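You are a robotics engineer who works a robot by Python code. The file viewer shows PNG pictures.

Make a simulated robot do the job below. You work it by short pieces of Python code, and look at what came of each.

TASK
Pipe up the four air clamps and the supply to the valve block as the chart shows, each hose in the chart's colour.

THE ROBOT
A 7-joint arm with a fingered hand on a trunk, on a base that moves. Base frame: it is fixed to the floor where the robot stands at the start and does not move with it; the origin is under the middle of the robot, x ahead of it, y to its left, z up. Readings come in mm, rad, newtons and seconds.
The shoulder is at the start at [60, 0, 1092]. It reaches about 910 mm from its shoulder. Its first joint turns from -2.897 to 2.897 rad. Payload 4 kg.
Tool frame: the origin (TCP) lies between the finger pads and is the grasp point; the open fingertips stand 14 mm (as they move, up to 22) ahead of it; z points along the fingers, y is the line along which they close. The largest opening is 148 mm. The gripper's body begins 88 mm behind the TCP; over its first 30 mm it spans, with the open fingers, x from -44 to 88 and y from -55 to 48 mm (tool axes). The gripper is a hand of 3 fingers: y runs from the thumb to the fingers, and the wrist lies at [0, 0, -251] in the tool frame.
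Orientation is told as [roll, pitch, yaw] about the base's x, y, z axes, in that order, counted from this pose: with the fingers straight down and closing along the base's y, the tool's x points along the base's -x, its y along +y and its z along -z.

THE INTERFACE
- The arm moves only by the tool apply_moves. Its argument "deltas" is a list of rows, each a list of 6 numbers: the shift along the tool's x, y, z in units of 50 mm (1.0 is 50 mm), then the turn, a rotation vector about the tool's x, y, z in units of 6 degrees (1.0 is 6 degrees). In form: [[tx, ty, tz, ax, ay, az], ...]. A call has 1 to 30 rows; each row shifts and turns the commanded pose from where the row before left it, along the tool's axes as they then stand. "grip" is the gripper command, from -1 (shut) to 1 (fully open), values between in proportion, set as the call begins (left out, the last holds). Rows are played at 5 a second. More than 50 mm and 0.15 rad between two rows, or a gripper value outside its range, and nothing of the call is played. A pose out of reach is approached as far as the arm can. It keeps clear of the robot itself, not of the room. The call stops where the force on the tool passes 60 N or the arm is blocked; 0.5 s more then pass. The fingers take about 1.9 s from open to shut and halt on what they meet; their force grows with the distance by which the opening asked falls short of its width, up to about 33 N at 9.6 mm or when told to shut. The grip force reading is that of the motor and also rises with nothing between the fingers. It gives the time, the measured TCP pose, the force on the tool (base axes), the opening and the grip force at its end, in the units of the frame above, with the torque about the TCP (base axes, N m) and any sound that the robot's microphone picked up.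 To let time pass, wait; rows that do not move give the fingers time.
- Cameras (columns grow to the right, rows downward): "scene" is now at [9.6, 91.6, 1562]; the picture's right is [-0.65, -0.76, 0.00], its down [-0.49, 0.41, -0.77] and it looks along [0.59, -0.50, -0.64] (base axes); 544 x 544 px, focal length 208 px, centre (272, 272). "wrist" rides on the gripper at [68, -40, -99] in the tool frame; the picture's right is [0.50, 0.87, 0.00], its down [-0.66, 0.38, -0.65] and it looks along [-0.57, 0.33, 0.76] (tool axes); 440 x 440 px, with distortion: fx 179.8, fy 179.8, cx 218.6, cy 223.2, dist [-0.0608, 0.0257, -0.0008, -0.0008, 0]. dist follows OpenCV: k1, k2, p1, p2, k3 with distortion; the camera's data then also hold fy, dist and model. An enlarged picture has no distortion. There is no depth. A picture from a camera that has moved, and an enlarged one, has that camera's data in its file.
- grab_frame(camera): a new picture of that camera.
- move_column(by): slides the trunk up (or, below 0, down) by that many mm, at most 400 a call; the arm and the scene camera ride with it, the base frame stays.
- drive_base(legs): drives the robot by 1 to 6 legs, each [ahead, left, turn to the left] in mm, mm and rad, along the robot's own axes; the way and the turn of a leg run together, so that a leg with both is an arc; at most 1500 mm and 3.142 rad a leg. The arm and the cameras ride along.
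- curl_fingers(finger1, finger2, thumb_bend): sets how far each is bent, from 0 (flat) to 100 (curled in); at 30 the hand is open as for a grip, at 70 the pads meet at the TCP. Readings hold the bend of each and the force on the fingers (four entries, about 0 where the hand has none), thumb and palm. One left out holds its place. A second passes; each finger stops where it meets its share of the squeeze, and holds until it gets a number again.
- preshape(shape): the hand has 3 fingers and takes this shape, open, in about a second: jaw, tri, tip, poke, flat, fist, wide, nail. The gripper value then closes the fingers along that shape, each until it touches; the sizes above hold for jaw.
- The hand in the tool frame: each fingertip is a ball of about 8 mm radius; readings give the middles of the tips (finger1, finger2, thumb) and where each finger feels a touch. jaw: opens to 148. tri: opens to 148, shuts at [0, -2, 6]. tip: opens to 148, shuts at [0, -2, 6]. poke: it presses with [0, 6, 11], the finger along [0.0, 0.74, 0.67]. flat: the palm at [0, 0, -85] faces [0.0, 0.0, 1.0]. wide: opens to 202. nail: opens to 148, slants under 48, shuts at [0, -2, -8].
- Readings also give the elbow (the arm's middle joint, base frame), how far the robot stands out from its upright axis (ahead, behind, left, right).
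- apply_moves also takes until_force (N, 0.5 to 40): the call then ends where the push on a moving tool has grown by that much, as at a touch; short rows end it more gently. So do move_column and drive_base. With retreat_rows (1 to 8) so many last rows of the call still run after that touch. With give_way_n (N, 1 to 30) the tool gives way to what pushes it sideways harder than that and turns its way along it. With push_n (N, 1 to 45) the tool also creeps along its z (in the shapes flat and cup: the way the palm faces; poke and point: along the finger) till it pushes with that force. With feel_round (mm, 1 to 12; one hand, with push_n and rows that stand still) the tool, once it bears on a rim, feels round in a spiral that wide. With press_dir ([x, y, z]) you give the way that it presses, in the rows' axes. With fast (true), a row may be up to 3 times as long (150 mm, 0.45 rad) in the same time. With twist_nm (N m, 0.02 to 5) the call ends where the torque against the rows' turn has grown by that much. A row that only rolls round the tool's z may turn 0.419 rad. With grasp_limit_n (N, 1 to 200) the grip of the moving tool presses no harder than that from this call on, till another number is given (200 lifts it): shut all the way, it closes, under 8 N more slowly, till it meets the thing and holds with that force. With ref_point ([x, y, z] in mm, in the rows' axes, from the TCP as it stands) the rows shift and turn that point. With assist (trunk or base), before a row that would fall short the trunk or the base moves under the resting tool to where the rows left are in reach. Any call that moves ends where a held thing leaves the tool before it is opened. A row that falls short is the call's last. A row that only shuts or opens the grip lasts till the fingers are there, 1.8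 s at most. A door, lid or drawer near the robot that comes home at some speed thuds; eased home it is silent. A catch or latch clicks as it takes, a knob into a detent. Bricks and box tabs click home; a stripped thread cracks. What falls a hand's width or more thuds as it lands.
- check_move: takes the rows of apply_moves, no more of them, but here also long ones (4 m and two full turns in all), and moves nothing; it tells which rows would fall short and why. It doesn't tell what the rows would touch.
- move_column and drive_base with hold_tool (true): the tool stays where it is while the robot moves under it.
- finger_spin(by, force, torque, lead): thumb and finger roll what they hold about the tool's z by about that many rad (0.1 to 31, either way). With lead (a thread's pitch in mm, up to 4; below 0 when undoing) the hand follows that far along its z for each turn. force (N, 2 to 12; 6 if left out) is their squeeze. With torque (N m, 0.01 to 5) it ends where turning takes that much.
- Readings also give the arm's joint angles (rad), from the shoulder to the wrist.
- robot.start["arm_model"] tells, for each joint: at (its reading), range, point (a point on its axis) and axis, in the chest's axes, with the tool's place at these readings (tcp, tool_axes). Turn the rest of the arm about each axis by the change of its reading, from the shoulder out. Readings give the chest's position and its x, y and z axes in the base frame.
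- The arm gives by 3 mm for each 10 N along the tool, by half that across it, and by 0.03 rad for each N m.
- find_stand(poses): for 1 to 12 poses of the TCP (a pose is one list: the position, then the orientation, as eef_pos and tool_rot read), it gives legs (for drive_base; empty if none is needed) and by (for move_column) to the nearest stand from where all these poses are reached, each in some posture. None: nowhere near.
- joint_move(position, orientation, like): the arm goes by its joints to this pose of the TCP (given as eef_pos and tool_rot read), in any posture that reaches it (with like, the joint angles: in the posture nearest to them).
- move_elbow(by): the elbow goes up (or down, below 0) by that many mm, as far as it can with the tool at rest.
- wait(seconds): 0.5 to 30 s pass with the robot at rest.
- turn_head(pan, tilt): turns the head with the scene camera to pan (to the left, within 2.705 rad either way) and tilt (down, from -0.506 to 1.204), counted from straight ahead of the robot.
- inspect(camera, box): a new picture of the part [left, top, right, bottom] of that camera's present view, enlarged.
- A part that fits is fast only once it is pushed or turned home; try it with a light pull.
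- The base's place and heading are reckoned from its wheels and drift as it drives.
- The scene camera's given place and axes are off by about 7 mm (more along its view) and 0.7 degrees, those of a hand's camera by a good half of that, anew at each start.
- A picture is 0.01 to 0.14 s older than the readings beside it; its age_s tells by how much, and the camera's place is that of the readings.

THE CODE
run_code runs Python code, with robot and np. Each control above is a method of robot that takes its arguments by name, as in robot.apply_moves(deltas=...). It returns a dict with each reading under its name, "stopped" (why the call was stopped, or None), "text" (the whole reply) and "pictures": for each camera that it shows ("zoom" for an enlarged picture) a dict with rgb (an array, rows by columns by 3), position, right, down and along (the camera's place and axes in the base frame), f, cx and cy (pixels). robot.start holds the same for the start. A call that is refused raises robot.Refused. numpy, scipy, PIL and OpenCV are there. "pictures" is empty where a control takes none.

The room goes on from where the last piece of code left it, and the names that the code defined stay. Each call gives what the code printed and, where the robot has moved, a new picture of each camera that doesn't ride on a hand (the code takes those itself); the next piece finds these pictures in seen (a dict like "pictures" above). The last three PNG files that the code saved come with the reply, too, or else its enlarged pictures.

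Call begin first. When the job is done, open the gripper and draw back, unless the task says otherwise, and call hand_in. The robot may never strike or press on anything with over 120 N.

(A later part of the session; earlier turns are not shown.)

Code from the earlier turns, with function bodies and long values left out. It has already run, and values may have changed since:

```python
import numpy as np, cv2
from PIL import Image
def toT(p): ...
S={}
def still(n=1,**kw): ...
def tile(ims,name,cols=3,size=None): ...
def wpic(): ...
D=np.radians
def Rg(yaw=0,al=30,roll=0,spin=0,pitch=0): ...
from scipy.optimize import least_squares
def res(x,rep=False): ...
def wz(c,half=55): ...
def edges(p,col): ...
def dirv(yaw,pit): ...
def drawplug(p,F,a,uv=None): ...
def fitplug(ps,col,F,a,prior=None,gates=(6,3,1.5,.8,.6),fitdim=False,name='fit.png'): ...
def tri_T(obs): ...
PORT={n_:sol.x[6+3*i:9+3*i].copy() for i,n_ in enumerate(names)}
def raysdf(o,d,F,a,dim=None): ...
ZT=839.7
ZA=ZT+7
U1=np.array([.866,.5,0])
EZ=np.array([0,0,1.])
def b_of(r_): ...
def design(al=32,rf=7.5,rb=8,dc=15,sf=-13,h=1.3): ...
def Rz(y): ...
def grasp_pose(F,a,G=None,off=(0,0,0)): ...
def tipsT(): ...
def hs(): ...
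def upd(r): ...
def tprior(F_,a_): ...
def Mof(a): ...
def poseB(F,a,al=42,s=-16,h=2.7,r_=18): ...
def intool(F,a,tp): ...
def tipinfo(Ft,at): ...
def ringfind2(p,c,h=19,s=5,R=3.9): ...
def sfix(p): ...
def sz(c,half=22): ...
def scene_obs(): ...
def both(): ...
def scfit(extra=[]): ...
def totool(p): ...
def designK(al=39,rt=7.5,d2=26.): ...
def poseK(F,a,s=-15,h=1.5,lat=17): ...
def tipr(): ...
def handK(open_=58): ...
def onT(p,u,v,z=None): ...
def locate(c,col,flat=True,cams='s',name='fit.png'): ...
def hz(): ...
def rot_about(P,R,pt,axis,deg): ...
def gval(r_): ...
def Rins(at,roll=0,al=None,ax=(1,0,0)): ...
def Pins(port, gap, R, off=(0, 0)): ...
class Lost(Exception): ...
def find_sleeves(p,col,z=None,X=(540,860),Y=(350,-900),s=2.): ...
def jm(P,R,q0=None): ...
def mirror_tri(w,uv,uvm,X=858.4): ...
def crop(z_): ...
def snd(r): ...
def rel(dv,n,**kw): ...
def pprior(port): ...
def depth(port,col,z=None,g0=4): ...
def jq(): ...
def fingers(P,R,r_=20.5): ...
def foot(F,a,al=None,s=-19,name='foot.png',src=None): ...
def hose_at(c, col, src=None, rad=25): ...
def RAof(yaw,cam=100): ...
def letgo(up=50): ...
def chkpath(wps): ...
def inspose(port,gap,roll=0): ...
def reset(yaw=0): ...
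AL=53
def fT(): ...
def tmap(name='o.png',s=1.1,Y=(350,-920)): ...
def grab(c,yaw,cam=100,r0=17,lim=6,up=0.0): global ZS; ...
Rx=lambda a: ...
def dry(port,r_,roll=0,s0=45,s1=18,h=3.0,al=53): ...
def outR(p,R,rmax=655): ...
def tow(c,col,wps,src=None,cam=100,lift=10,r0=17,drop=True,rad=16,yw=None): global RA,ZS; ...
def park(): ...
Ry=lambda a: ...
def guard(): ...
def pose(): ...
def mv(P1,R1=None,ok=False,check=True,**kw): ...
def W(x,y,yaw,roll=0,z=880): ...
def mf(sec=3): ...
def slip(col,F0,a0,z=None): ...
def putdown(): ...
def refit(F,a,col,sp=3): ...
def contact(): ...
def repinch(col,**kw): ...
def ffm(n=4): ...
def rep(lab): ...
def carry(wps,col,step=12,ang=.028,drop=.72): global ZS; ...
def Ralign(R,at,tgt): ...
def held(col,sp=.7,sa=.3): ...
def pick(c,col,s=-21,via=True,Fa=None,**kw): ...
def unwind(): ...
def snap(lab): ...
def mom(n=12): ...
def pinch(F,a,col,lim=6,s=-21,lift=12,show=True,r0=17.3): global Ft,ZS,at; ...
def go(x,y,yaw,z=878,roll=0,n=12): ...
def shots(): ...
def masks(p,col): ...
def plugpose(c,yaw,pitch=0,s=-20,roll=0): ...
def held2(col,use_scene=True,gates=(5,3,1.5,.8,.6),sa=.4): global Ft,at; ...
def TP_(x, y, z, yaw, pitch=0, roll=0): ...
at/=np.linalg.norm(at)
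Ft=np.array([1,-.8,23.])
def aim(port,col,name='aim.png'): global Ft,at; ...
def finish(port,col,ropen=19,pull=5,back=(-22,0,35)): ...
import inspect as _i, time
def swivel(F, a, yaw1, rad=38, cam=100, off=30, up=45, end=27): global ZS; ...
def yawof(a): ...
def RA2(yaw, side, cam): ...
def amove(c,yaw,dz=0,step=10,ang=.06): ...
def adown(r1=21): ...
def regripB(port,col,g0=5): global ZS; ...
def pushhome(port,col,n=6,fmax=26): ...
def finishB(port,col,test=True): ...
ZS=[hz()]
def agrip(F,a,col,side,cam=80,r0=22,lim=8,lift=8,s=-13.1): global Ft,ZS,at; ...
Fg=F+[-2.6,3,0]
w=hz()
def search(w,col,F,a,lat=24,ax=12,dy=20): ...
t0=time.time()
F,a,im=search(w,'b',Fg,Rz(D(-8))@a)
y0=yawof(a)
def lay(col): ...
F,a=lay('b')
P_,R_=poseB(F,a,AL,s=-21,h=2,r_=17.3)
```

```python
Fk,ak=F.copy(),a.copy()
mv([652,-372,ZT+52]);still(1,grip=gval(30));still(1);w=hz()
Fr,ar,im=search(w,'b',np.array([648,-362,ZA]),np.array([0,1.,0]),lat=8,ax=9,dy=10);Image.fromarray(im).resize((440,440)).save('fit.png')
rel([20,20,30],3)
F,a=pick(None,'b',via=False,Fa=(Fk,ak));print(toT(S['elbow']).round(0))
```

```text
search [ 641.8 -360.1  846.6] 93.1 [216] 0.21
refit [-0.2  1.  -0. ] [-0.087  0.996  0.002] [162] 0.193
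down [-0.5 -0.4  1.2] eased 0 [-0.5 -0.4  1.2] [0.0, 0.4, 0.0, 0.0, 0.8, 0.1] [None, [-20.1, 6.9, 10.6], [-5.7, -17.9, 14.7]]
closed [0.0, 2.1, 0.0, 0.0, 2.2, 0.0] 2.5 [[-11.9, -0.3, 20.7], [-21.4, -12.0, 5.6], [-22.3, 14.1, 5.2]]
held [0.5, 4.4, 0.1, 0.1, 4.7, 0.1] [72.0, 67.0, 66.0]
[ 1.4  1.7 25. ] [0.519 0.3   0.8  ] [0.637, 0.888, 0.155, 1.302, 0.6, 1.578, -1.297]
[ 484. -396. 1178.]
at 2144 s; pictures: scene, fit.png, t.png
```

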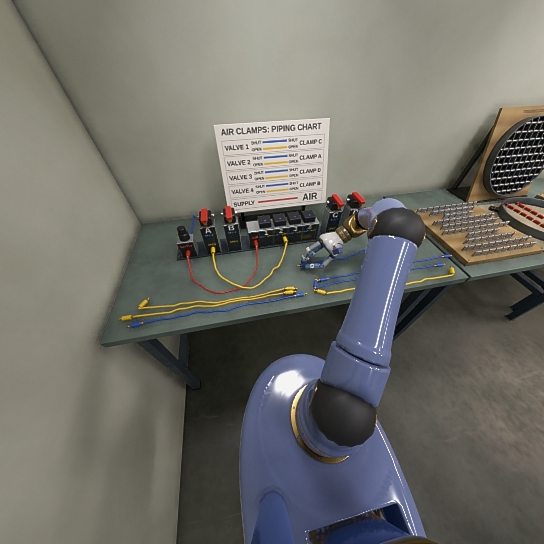

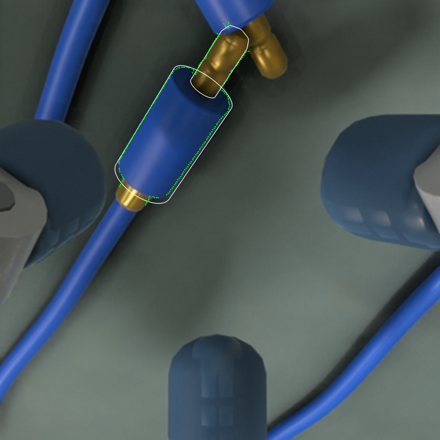

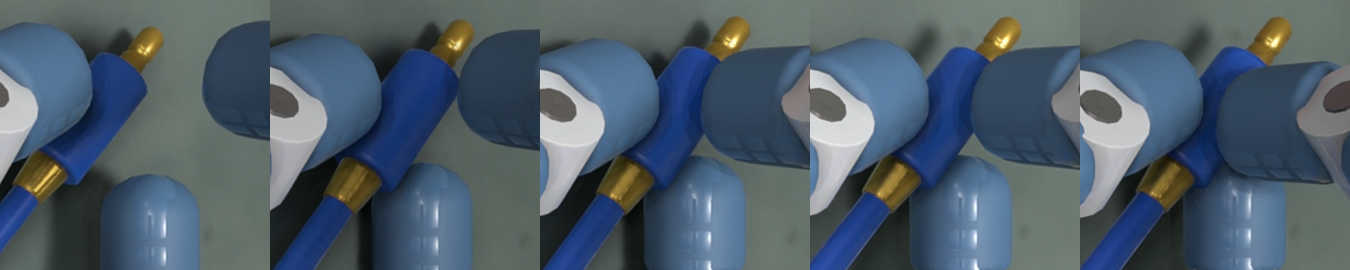

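```python
cr=Fr-13*ar;print(cr)
wps=[plugpose((705,-335,869),98),plugpose((680,-352,870),101),plugpose((658,-365,870),103),plugpose((cr[0],cr[1],867),103)]
carry(wps,'b',step=10)
P,R=pose();print((P+R@(Ft-20*at)-cr).round(1))
```

```text
[ 642.471 -373.057  846.628]
[ 705. -334.  881.] 4.7 0.3 [72.0, 67.0, 66.0] [0.653, 0.878, 0.157, 1.288, 0.567, 1.621, -1.335]
[ 679. -353.  882.] 4.95 0.3 [72.0, 67.0, 66.0] [0.693, 0.864, 0.154, 1.311, 0.518, 1.665, -1.415]
[ 657. -366.  883.] 4.95 0.2 [72.0, 67.0, 66.0] [0.721, 0.845, 0.143, 1.34, 0.48, 1.689, -1.459]
[ 641. -376.  882.] 4.95 0.2 [72.0, 67.0, 66.0] [0.754, 0.829, 0.138, 1.382, 0.468, 1.684, -1.504]
[-0.5 -1.9 21.7]
at 2150 s; pictures: scene, t.png
```

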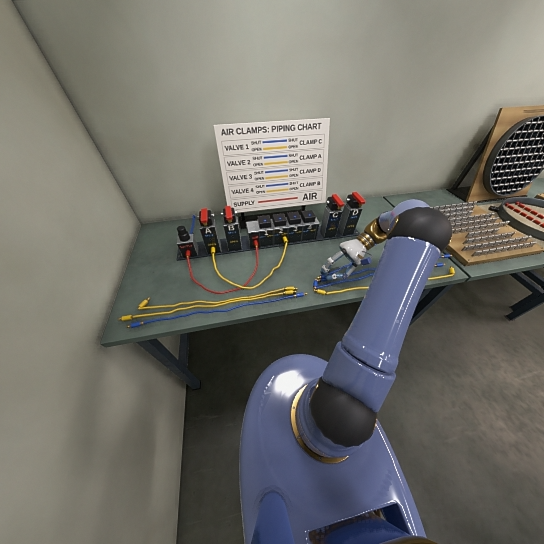

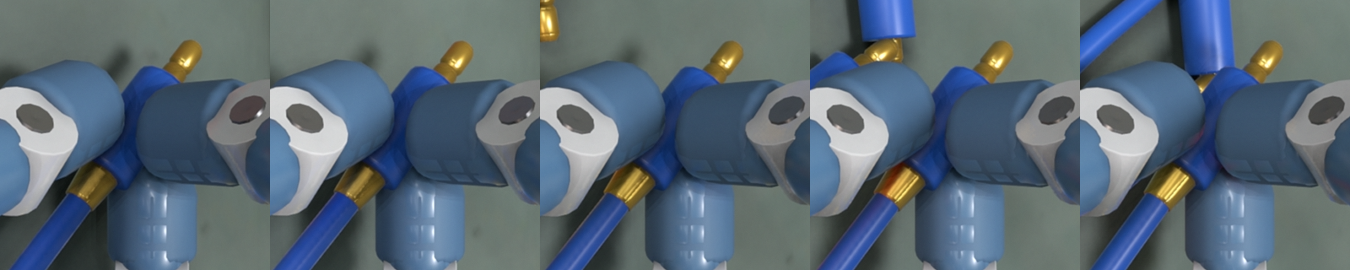

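```python
def ridge1():
    global ZS
    r=rel([0,0,-12],8,until_force=1.8);P,R=pose();c=P+R@(Ft-20*at);print('rest at',round(c[2]-ZA,1),r['stopped'] is not None,S['finger forces'],fT());ZS=[hz()]
    if not r['stopped'] or not 11<c[2]-ZA<17: raise Lost('no rest')
    still(1,grip=gval(17.4),grasp_limit_n=200);ZS.append(hz())
    dz=ZA+6.0-tipsT()[1:,2].mean()
    r=rel([0,0,dz],5,until_force=2);print('down',round(dz,1),r['stopped'] is not None,(tipsT()[:,2]-ZA).round(1),S['finger forces'],fT());ZS.append(hz())
    still(1,grip=gval(13),grasp_limit_n=4);still(1);hs();ZS.append(hz())
def ridge2():
    global at,Ft
    rel([0,0,10],4);still(1);hs();ZS.append(hz())
    if min(S['finger forces'][1],S['finger forces'][4])<.5: raise Lost('not lifted')
    for g,l in((10,8),(8,14),(8,22)):
        still(1,grip=gval(g),grasp_limit_n=l);still(2);print(S['finger forces'],S['bend']);ZS.append(hz())
    hs()
try:
    ridge1()
finally: tile([z_['rgb'][90:410,40:360] for z_ in ZS],'t.png',4,330)
```

```text
rest at 12.0 True [0.3, 5.6, 0.0, 0.1, 5.4, 0.0] [0.9 0.8 1.7]
down -9.8 True [27.6 13.8 11.8] [2.3, 0.2, 0.1, 0.0, 0.2, 0.0] [-0.6  0.2  2.6]
bend [69.0, 66.0, 66.0] ff [1.3, 2.4, 0.0, 0.0, 2.9, 0.0] gf 2.7 tips [[10.3, 6.1, 5.3], [-13.1, 7.6, 4.6], [-0.6, -15.8, 6.2]] touch [[5.0, 2.4, 8.6], [-10.2, 3.0, 5.0], [-0.5, -9.3, 5.1]]
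at 2155 s; pictures: scene, t.png
```

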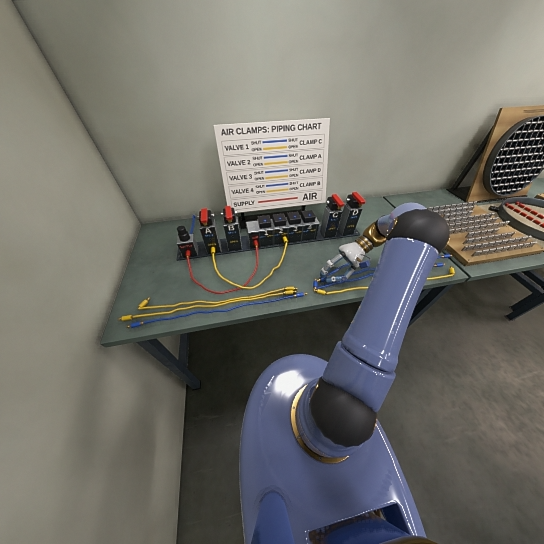

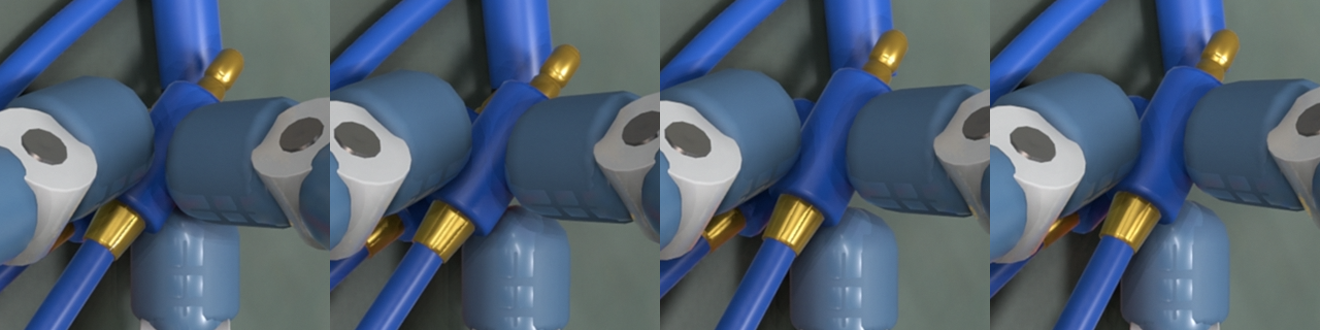

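```python
upd(robot.curl_fingers(finger1=64));hs();ZS=[hz()]
upd(robot.curl_fingers(finger1=64,finger2=65,thumb_bend=65));hs();ZS.append(hz())
dz=ZA+6.0-tipsT()[1:,2].mean()
r=rel([0,0,dz],5,until_force=2);print('down',round(dz,1),r['stopped'] is not None,(tipsT()[:,2]-ZA).round(1),S['finger forces'],fT(),S.get('touch'));ZS.append(hz())
tile([z_['rgb'][90:410,40:360] for z_ in ZS],'t.png',4,330)
```

```text
bend [67.0, 66.0, 66.0] ff [0.0, 2.9, 0.0, 0.1, 3.0, 0.0] gf 2.6 tips [[12.9, 7.5, 5.1], [-13.1, 7.6, 4.6], [0.0, -14.9, 6.1]] touch [None, [-10.3, 4.2, 5.1], [-2.2, -8.6, 5.5]]
bend [64.0, 65.0, 65.0] ff [0.1, 0.1, 0.0, 0.1, 0.0, 0.0] gf 0.0 tips [[16.4, 10.3, 6.2], [-15.3, 9.6, 5.1], [-0.1, -17.7, 5.2]] touch None
down -5.0 False [30.   7.1  6.4] [0.3, 0.0, 0.0, 0.1, 0.2, 0.1] [ 0.3 -0.3  0.4] [[11.4, 6.1, 10.3], None, None]
at 2158 s; pictures: scene, t.png
```

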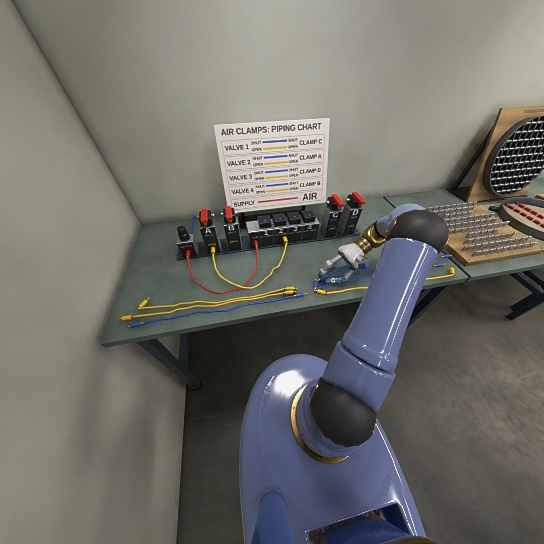

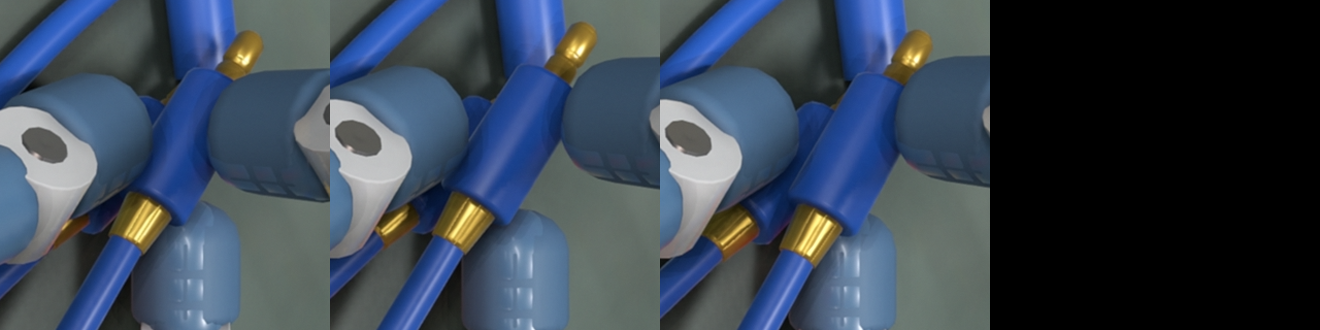

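```python
still(1,grip=gval(13),grasp_limit_n=4);still(1);hs();ZS=[hz()]
try: ridge2()
finally: tile([z_['rgb'][90:410,40:360] for z_ in ZS],'t.png',5,270)
```

```text
bend [65.0, 67.0, 67.0] ff [2.3, 2.0, 0.1, 0.0, 2.3, 0.1] gf 3.0 tips [[14.7, 9.1, 6.5], [-11.7, 7.4, 5.6], [0.4, -14.0, 6.1]] touch [[9.9, 5.8, 10.5], [-8.3, 2.5, 2.6], [-1.1, -8.8, 4.5]]
bend [66.0, 67.0, 67.0] ff [1.5, 2.2, 0.0, 0.1, 2.2, 0.0] gf 2.8 tips [[14.9, 7.9, 6.1], [-11.7, 7.4, 5.6], [0.4, -14.0, 6.1]] touch [[8.9, 5.7, 9.4], [-8.2, 3.1, 3.4], [-0.4, -6.7, 5.2]]
[2.8, 4.1, 0.0, 0.0, 4.7, 0.0] [67.0, 67.0, 66.0]
[5.3, 7.5, 0.0, 0.0, 8.0, 0.1] [67.0, 68.0, 66.0]
[9.6, 12.4, 0.0, 0.0, 13.8, 0.1] [67.0, 68.0, 66.0]
bend [67.0, 68.0, 66.0] ff [9.6, 12.4, 0.0, 0.0, 13.8, 0.1] gf 15.5 tips [[12.1, 7.3, 5.0], [-11.0, 6.0, 4.1], [0.4, -11.9, 4.3]] touch [[8.3, 4.1, 7.5], [-7.1, 4.0, 3.2], [-0.1, -6.4, 4.5]]
at 2164 s; pictures: scene, t.png
```

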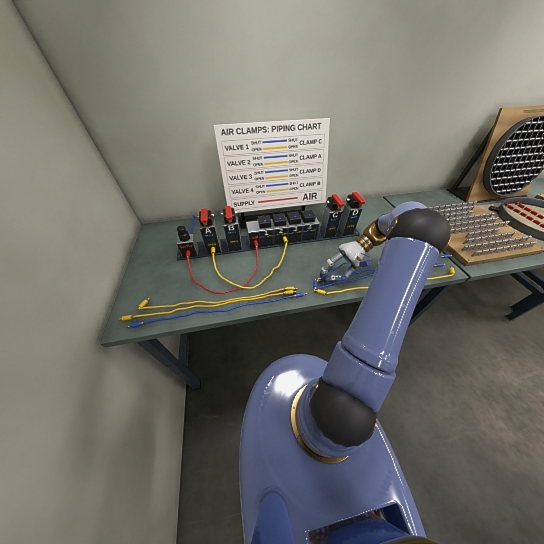

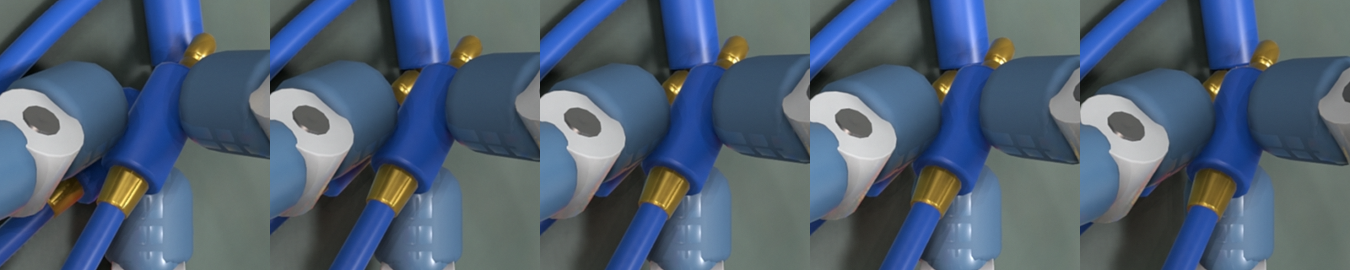

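```python
rel([10,10,25],4);mv(pose()[0]+[55,45,0],step=12);hs()
def initft(tilt=20,s=18):
    global Ft,at
    T_=np.array([x for x in S['touch'] if x]);at=np.sin(D(tilt))*U1+np.cos(D(tilt))*EZ
    f=lambda c:np.r_[np.linalg.norm((T_-c)-np.outer((T_-c)@at,at),axis=1)-7,(T_[1:].mean(0)-c)@at]
    c=least_squares(f,T_.mean(0)).x;Ft=c+s*at
initft(20,18);ims=held2('b',use_scene=True,gates=(4,2.5,1.5,.8,.6),sa=.3);tile(ims,'fit.png',2,600)
```

```text
bend [67.0, 68.0, 66.0] ff [9.3, 12.2, 0.0, 0.0, 13.8, 0.0] gf 14.6 tips [[12.1, 7.3, 5.0], [-11.0, 6.0, 4.1], [0.4, -11.9, 4.3]] touch [[8.2, 3.6, 7.6], [-7.4, 3.6, 3.3], [0.4, -7.4, 3.8]]
contacts s [-10.9 -20.7 -18.7] Ft [ 6.6  3.3 20.2] axis [ 0.966  0.077 -0.245] tilt to z 23.2 [81, 97] 0.131
at 2167 s; pictures: scene, fit.png
```

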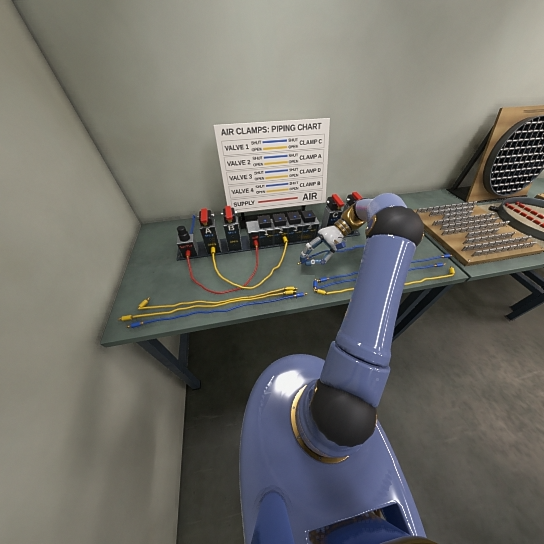

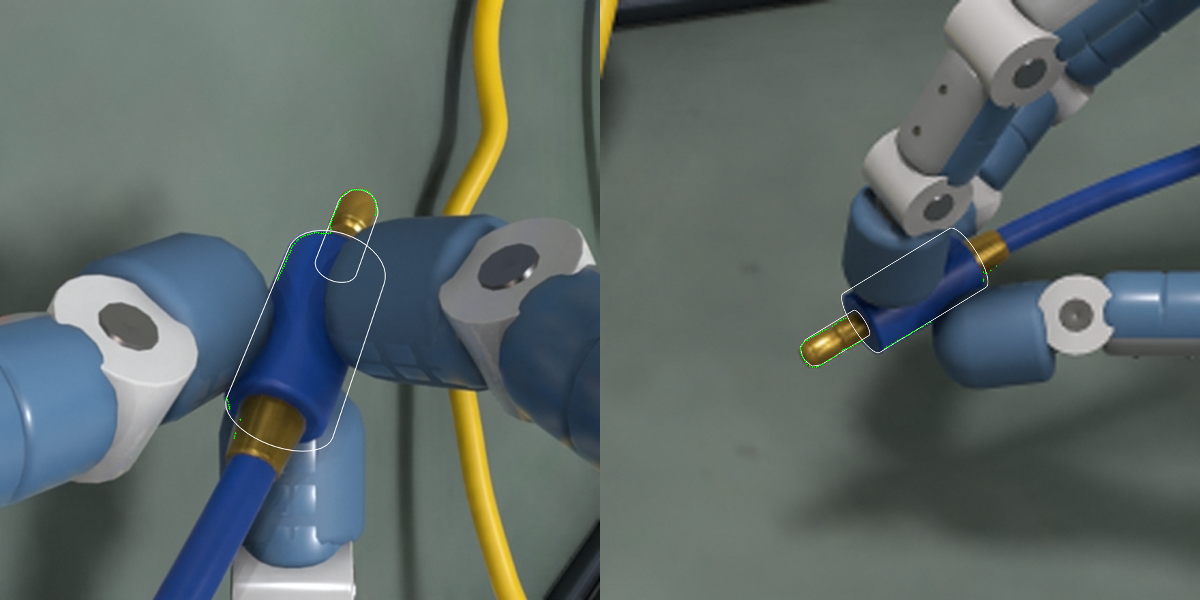

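```python
still(1,grip=gval(8),grasp_limit_n=28);still(2);hs()
def tcarry(pts,step=14,ang=.05):
    global ZS
    ZS=[hz()];wps=[TP_(*p) for p in pts];print(chkpath(wps))
    try:
        for p,(P1,R1) in zip(pts,wps):
            mv(P1,R1,step=step,ang=ang);el=toT(S['elbow']);print(p,S['finger forces'],fT(),'elbow',el.round(0),S['joint angles'][5]);ZS.append(hz())
            if el[2]<1080: upd(robot.move_elbow(by=200));print('elbow up',toT(S['elbow']).round(0))
            if min(S['finger forces'][1],S['finger forces'][4])<5: raise Lost('grip weak')
    finally: tile([z_['rgb'][90:410,40:360] for z_ in ZS],'t.png',min(5,len(ZS)),270)
tcarry([(695,-240,915,98,-8),(690,-160,925,88,-5),(700,-85,930,68,-3),(728,-25,930,44,0),(765,5,928,20,0),(800,12,926,0,0)])
```

```text
bend [68.0, 69.0, 66.0] ff [12.5, 16.2, 0.0, 0.0, 17.8, 0.1] gf 19.4 tips [[12.3, 5.8, 4.6], [-11.0, 5.2, 4.4], [-0.1, -11.4, 5.2]] touch [[7.7, 4.3, 7.2], [-7.5, 3.0, 3.1], [-0.4, -6.9, 4.3]]
every row is in reach
(695, -240, 915, 98, -8) [12.9, 15.9, 0.0, 0.0, 17.4, 0.1] [-0.3 -0.1  0.3] elbow [ 450. -374. 1223.] 1.511
(690, -160, 925, 88, -5) [13.8, 15.4, 0.0, 0.1, 17.8, 0.0] [-0.1 -0.6  0. ] elbow [ 426. -346. 1259.] 1.272
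(700, -85, 930, 68, -3) [15.6, 15.3, 0.0, 0.0, 17.4, 0.1] [-0.2  0.1 -0.1] elbow [ 387. -301. 1295.] 0.925
(728, -25, 930, 44, 0) [16.8, 14.6, 0.0, 0.0, 17.5, 0.0] [-0.4  0.1  1.1] elbow [ 377. -254. 1307.] 0.74
(765, 5, 928, 20, 0) [18.3, 15.7, 0.0, 0.0, 15.7, 0.0] [-0.2  0.6 -0.2] elbow [ 257.   59. 1168.] 0.747
(800, 12, 926, 0, 0) [18.6, 15.2, 0.0, 0.0, 15.3, 0.0] [ 0.3 -0.6  0.8] elbow [ 244.   81. 1129.] 0.192
at 2185 s; pictures: scene, t.png
```

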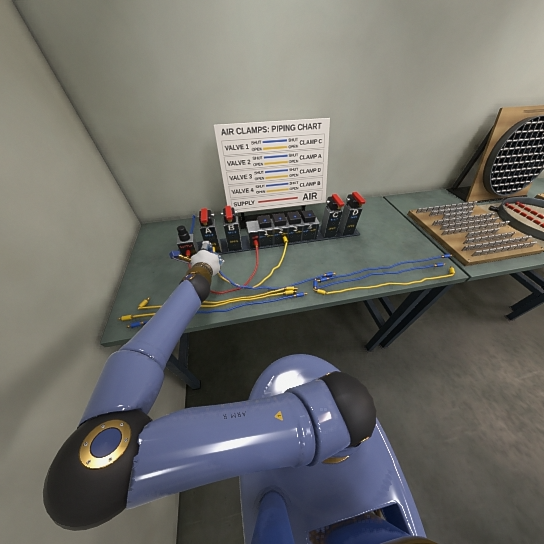

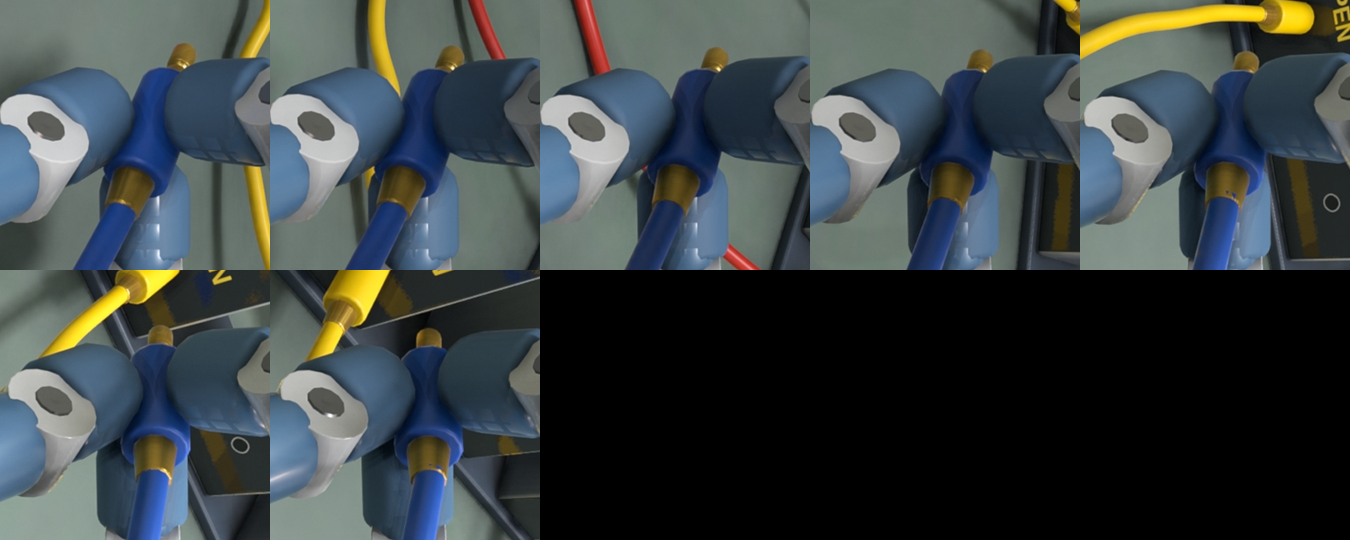

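```python
hs();initft(8,18);ims=held2('b',use_scene=True,gates=(4,2.5,1.5,.8,.6),sa=.3);tile(ims,'fit.png',2,600)
P,R=pose();print((R@at).round(3),(P+R@(Ft+14*at)-PORT['AS']).round(1))
```

```text
bend [67.0, 69.0, 67.0] ff [18.6, 15.2, 0.0, 0.0, 15.3, 0.0] gf 19.6 tips [[12.5, 7.2, 4.5], [-11.0, 3.4, 3.5], [-0.5, -10.0, 4.2]] touch [[7.9, 5.5, 6.0], [-6.1, 3.1, 4.0], [1.6, -4.2, 4.7]]
contacts s [-16.2 -20.9 -19.1] Ft [ 4.7  3.8 23.2] axis [ 0.895  0.059 -0.442] tilt to z 11.3 [26, 13] 0.198
[ 0.978 -0.018 -0.21 ] [-44.2  -2.9  -2.2]
at 2189 s; pictures: fit.png
```

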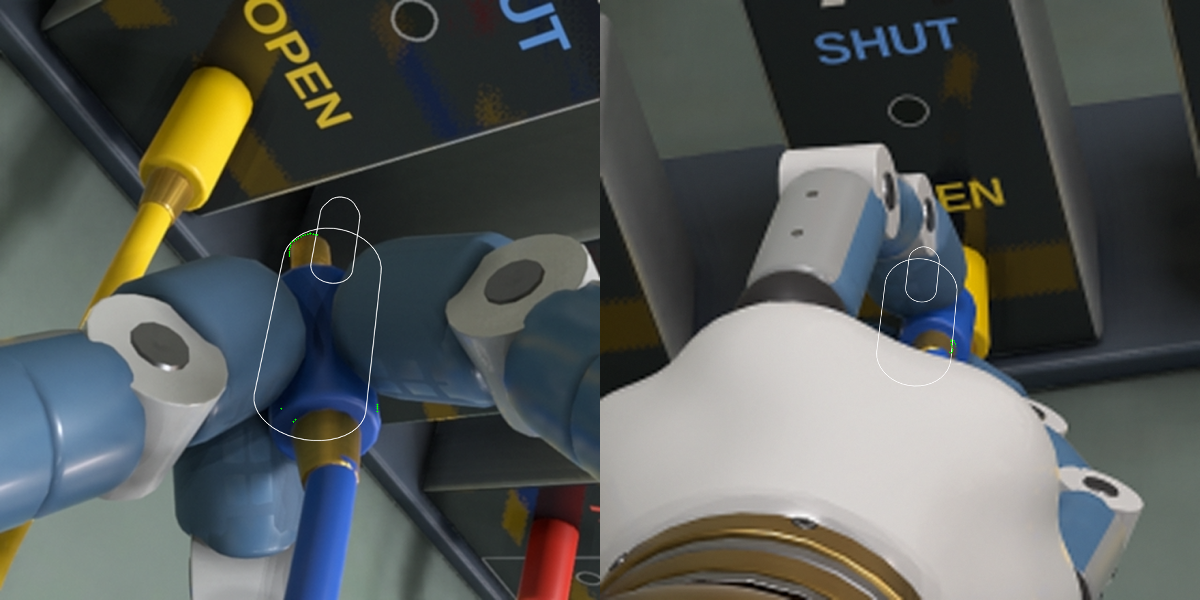

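```python
def touches(n=6):
    T=[]
    for i in range(n):
        still(1);t=S.get('touch')
        if t and all(t): T.append(t)
    return np.mean(T,0)
T_=touches();print(T_.round(1));w=hz();uv,d,o=edges(w,'b')
im=cv2.resize(np.asarray(w['rgb']).astype(np.uint8),None,fx=2,fy=2,interpolation=cv2.INTER_CUBIC)
for u in uv: cv2.circle(im,(int(u[0]*2),int(u[1]*2)),1,(0,255,0),-1)
Image.fromarray(im[200:880,150:750]).save('fit.png')
```

```text
numpy/_core/fromnumeric.py:3860: RuntimeWarning: Mean of empty slice.
  return _methods._mean(a, axis=axis, dtype=dtype,
numpy/_core/_methods.py:144: RuntimeWarning: invalid value encountered in scalar divide
  ret = ret.dtype.type(ret / rcount)
nan
at 2194 s; pictures: scene, fit.png
```

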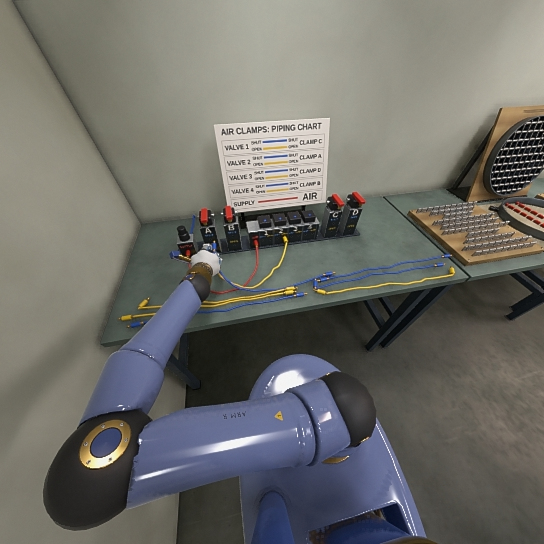

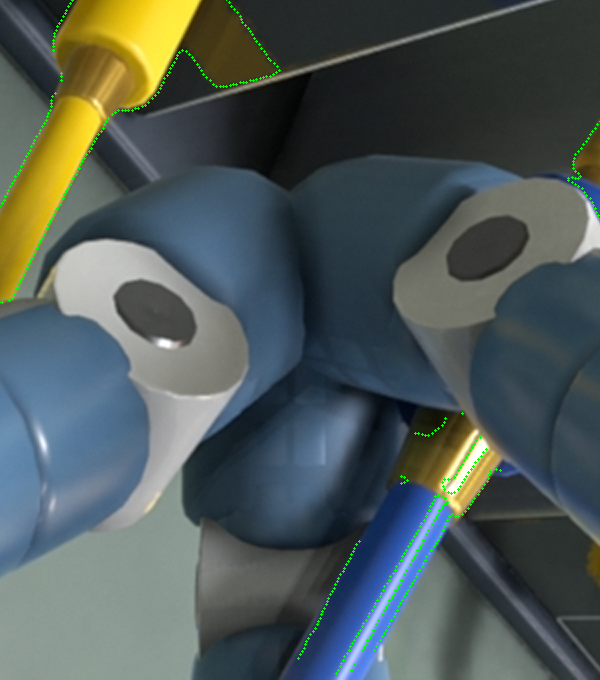

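```python
hs();print(fT());w=wpic();P,R=pose();z=sz(P,40)
tile([w['rgb'],z['rgb']],'t.png',2,640)
```

```text
bend [70.0, 70.0, 70.0] ff [0.1, 0.0, 0.1, 0.0, 0.0, 0.1] gf 28.4 tips [[5.4, 4.0, 7.1], [-4.6, 4.0, 7.7], [-0.2, -4.2, 6.9]] touch None
[ 0.3 -0.1 -0.7]
at 2196 s; pictures: t.png
```

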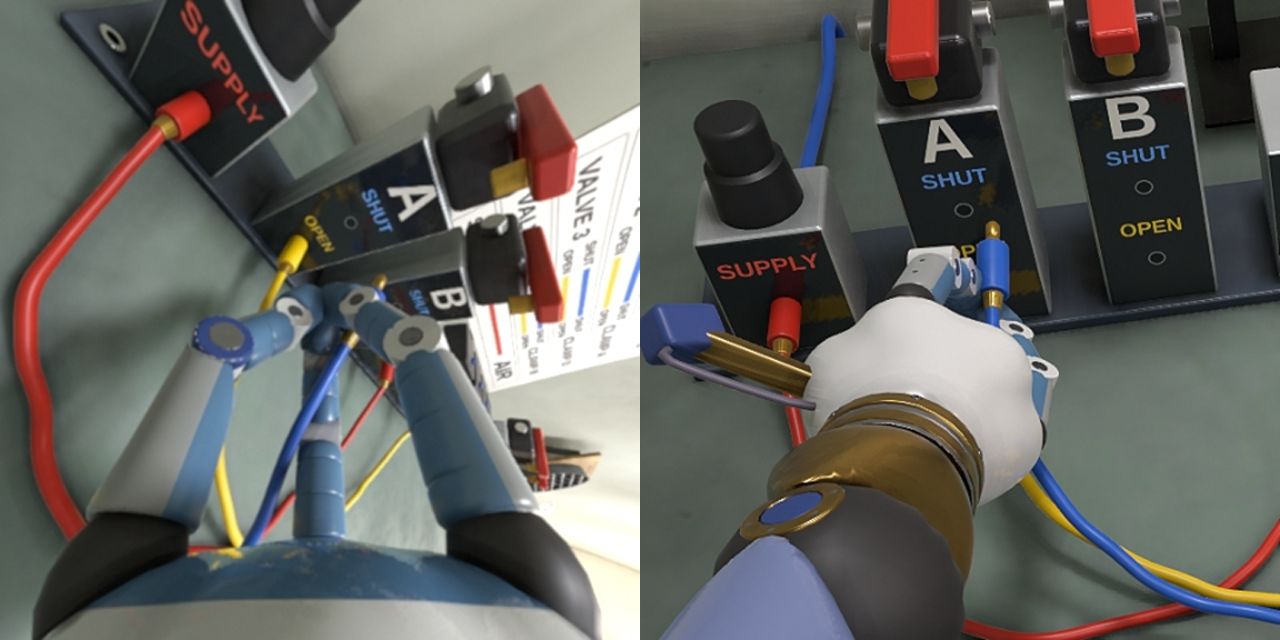

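```python
w=hz();P,R=pose();z=sz(P+[15,-10,10],12);best=None
for pit in (0,15,30):
  for dz in (5,15):
    for s_ in (20,30):
        F0=P+np.array([s_,-14,dz]);Fn,an,inf=fitplug([w,z],'b',F0,dirv(0,D(pit)),prior=lambda F_,a_:(F_-F0)/15,gates=(6,3,1.5,.8),name=None)
        sc=sum(inf['n'])
        if best is None or sc>best[0]: best=(sc,Fn,an,inf)
sc,Fn,an,inf=best;print((Fn-P).round(1),an.round(2),inf['n'],inf['rms']);print('tool',(R.T@(Fn-P)).round(1),(R.T@an).round(2));print((tipsT()-P).round(1))
tile(inf['ims'],'fit.png',2,620)
```

```text
[ 29.2 -16.3  14.6] [ 0.97 -0.06  0.25] [72, 164] 0.195
tool [15.  24.7 22.3] [0.53 0.29 0.79]
[[ 9.  -1.5  3.4]
 [ 5.8 -6.2 -4.8]
 [ 5.7  3.1 -4.8]]
at 2198 s; pictures: fit.png
```

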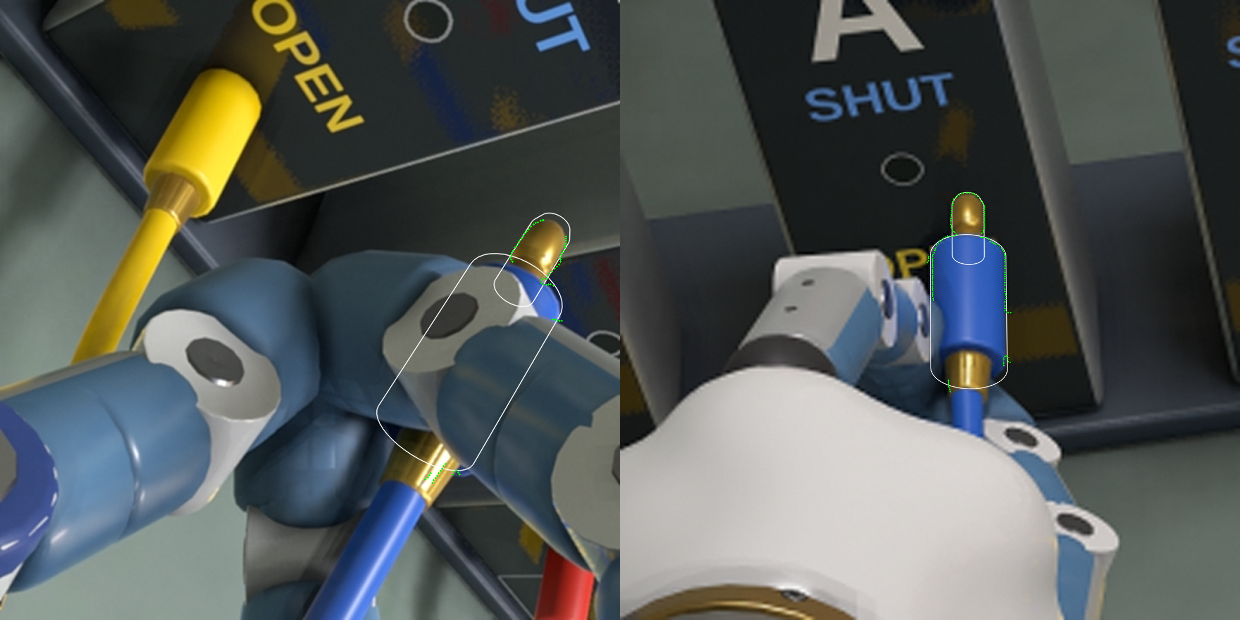

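```python
ZS=[hz()]
upd(robot.curl_fingers(thumb_bend=68,finger1=68,finger2=68));hs();ZS.append(hz())
upd(robot.curl_fingers(finger1=66,finger2=66));hs();ZS.append(hz())
upd(robot.curl_fingers(finger1=65,finger2=65));hs();ZS.append(hz())
tile([z_['rgb'][90:440,60:410] for z_ in ZS],'t.png',4,330)
```

```text
bend [68.0, 68.0, 68.0] ff [0.2, 0.1, 0.1, 0.0, 0.1, 0.0] gf 0.2 tips [[9.9, 6.1, 5.9], [-10.3, 6.2, 5.3], [0.8, -12.0, 6.3]] touch None
bend [66.0, 66.0, 68.0] ff [0.1, 0.0, 0.0, 0.0, 0.1, 0.0] gf 0.0 tips [[12.8, 6.9, 6.5], [-14.2, 7.1, 6.1], [0.8, -12.0, 6.3]] touch None
bend [65.0, 65.0, 68.0] ff [0.0, 0.0, 0.0, 0.0, 0.1, 0.0] gf 0.1 tips [[15.4, 8.4, 7.2], [-15.9, 7.1, 6.2], [0.8, -12.0, 6.3]] touch None
at 2204 s; pictures: scene, t.png
```

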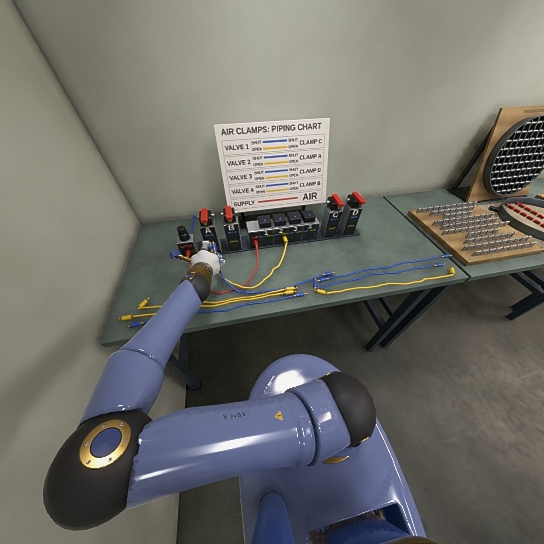

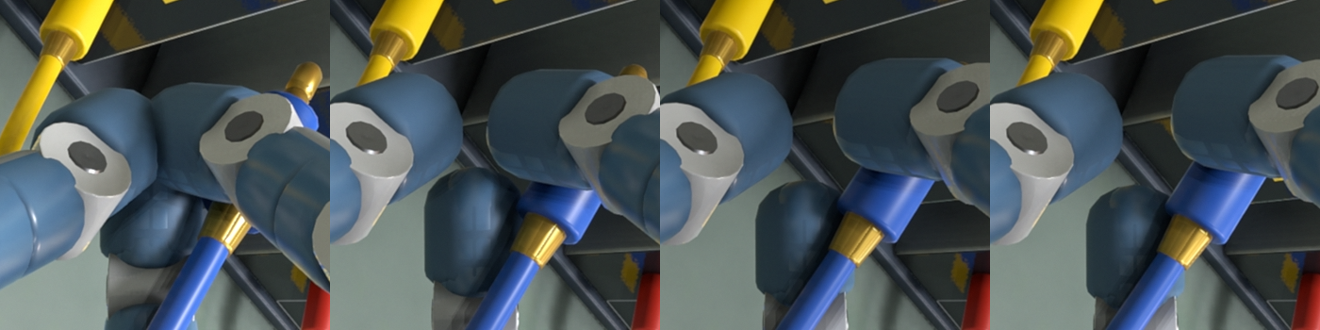

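```python
def freefit(col,inits,gates=(6,3,1.5,.8)):
    w=hz();P,R=pose();z=sz(P+[10,-8,5],12);best=None
    for d_,yw,pit in inits:
        F0=P+np.array(d_,float);Fn,an,inf=fitplug([w,z],col,F0,dirv(D(yw),D(pit)),prior=lambda F_,a_:(F_-F0)/15,gates=gates,name=None)
        sc=sum(inf['n'])
        if best is None or sc>best[0]: best=(sc,Fn,an,inf)
    sc,Fn,an,inf=best;print((Fn-P).round(1),an.round(2),inf['n'],inf['rms']);print('tool',(R.T@(Fn-P)).round(1),(R.T@an).round(2));print((tipsT()-P).round(1))
    tile(inf['ims'],'fit.png',2,620);return Fn,an
Fn,an=freefit('b',[((s_,y_,z_),0,pit) for s_ in (12,22) for y_ in (-14,-20) for z_ in (3,12) for pit in (5,20)])
```

```text
[  4.8 -21.7  19. ] [0.7  0.16 0.69] [67, 120] 0.225
tool [ 6.7 28.4 -1.4] [0.89 0.27 0.36]
[[ 13.4  -0.6  13.4]
 [  0.6 -14.2 -11.8]
 [  4.6  10.5  -7.3]]
at 2204 s; pictures: fit.png
```

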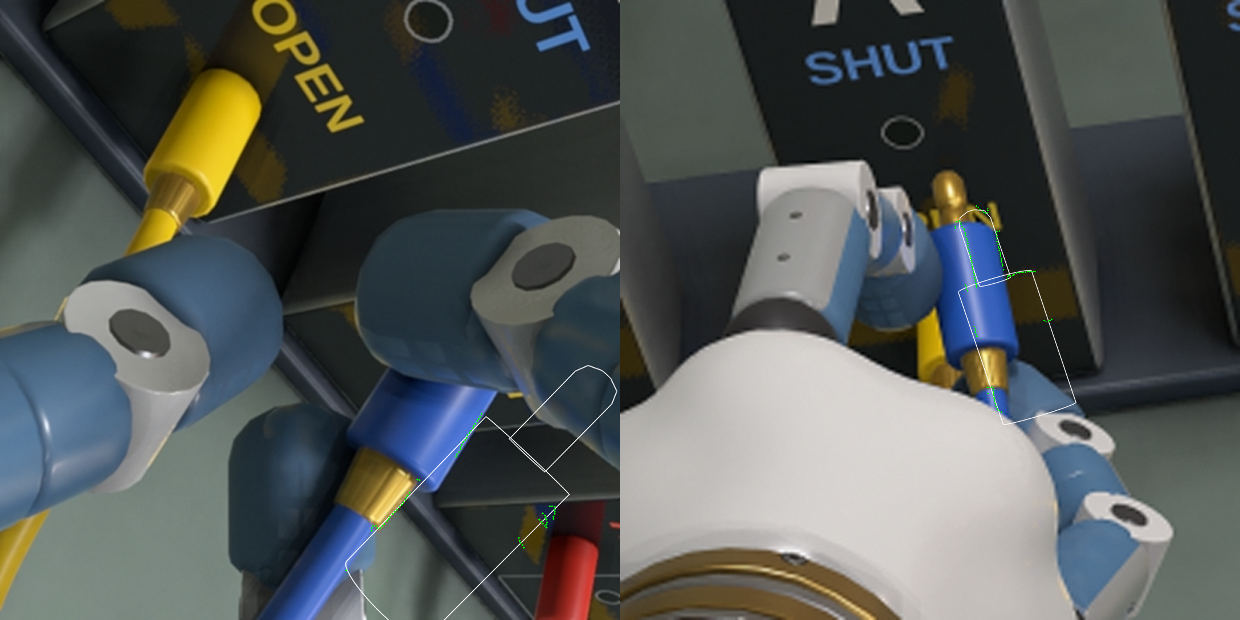

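```python
P,R=pose();print(P.round(1),toT(S['elbow']).round(0));ZS=[hz()]
al=90-np.degrees(np.arcsin(-R[2,2]));print(al)
wps=[([765,-8,918],Rg(10,al,-18,-30)),([752,-28,908],Rg(22,al,-36,-30)),([742,-45,900],Rg(34,al,-52,-30))]
print(chkpath(wps))
for P1,R1 in wps:
    mv(P1,R1,step=6,ang=.04,until_force=4);still(1);ZS.append(hz());print(S['finger forces'],toT(S['elbow']).round(0))
    if toT(S['elbow'])[2]<1040: break
tile([z_['rgb'][90:440,60:410] for z_ in ZS],'t.png',4,330)
```

```text
[776.8  12.  926.9] [ 241.   79. 1122.]
67.13297643042745
would fall short: row 3 (row 3: joint 2, 5 at its end (1 is at the shoulder); short by 5.0 mm and 0.07 rad; another posture of the arm reaches the last pose; with assist the robot looks for a place from which the rows are in reach)
[0.0, 0.0, 0.1, 0.0, 0.0, 0.0] [ 234.  105. 1044.]
[0.1, 0.0, 0.0, 0.0, 0.1, 0.1] [239. 107. 961.]
at 2210 s; pictures: scene, t.png
```

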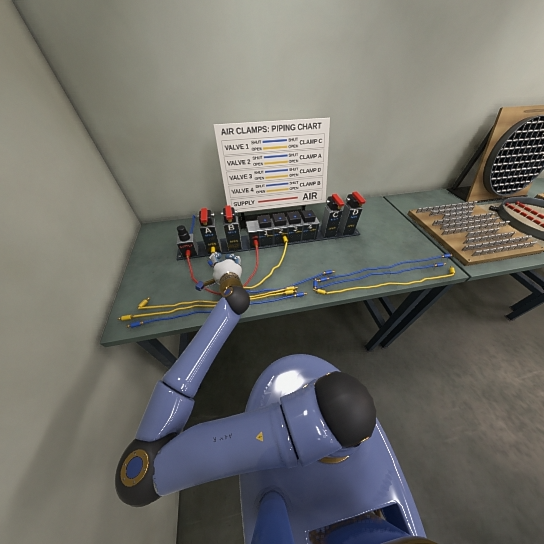

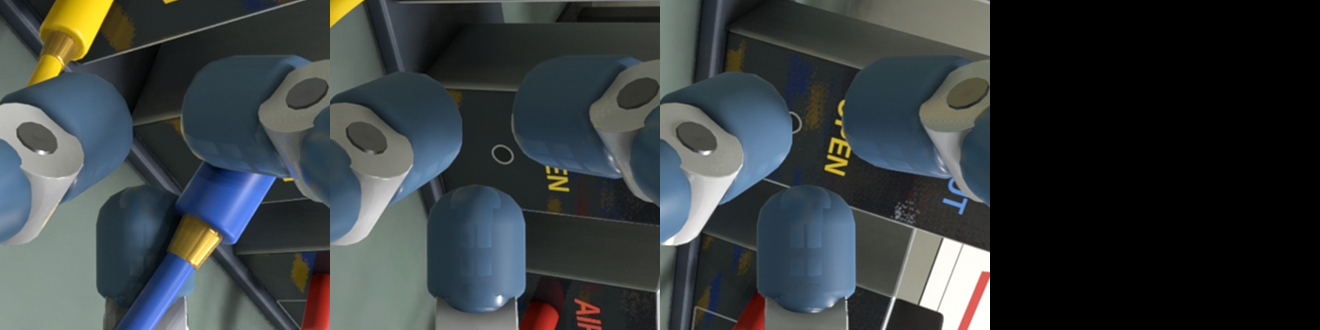

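```python
w=wpic();Image.fromarray(w['rgb']).resize((660,660)).save('w.png')
upd(robot.move_elbow(by=200));print(toT(S['elbow']).round(0),S['joint angles'])
P,R=pose();mv(P+[-10,0,40],Rg(15,55,-10,-30),step=10,ang=.06);print(toT(S['elbow']).round(0),fT())
w=wpic();Image.fromarray(w['rgb']).resize((660,660)).save('w2.png')
```

```text
[ 245.   99. 1065.] [-1.691, 1.34, -1.449, 2.375, 2.857, 0.771, -1.218]
[ 260.  -11. 1251.] [-0.  -0.4  0.1]
at 2213 s; pictures: scene, w.png, w2.png
```

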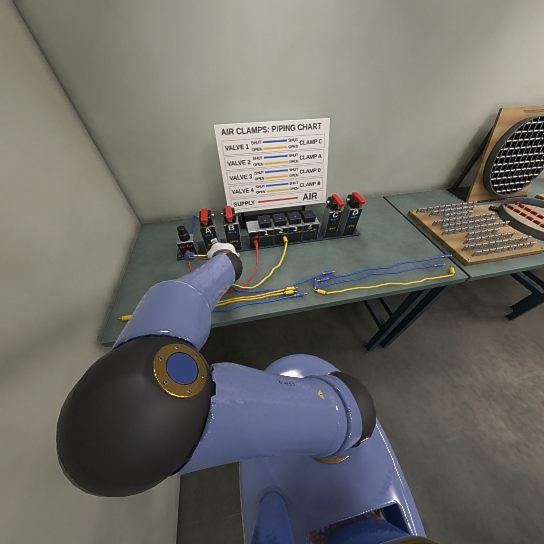

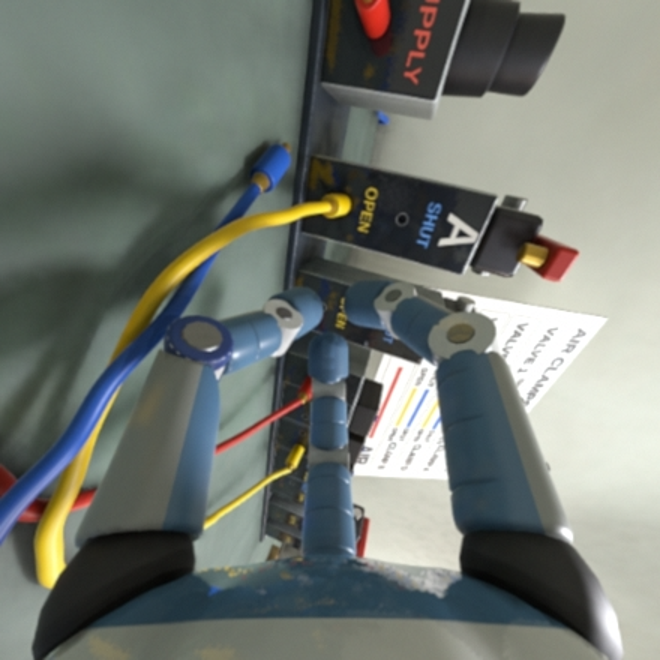

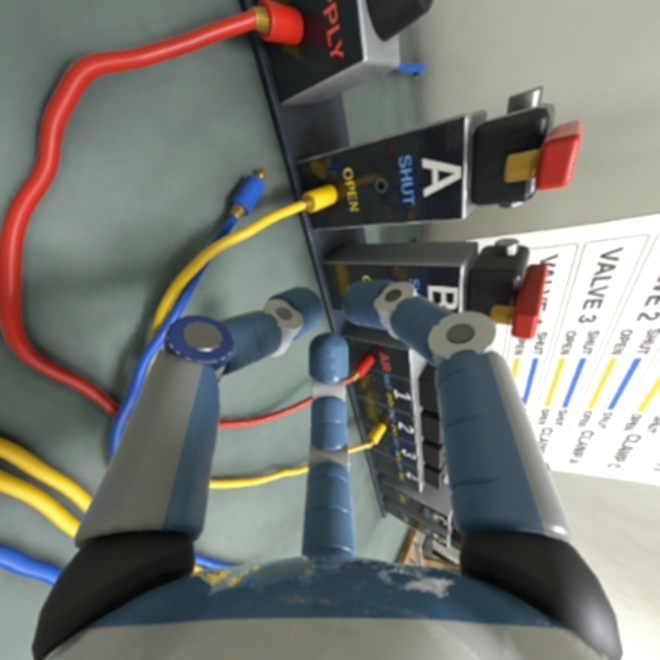

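```python
still(1,grip=gval(20),grasp_limit_n=200);unwind();park();zs=tmap(Y=(350,-700),s=1.3)
```

```text
jm [0.54 0.02 0.06 1.79 0.09 1.18 0.54] [0.251, 0.026, -0.239, 1.784, 0.099, 1.18, 0.524] None
at 2223 s; pictures: scene, o.png
```

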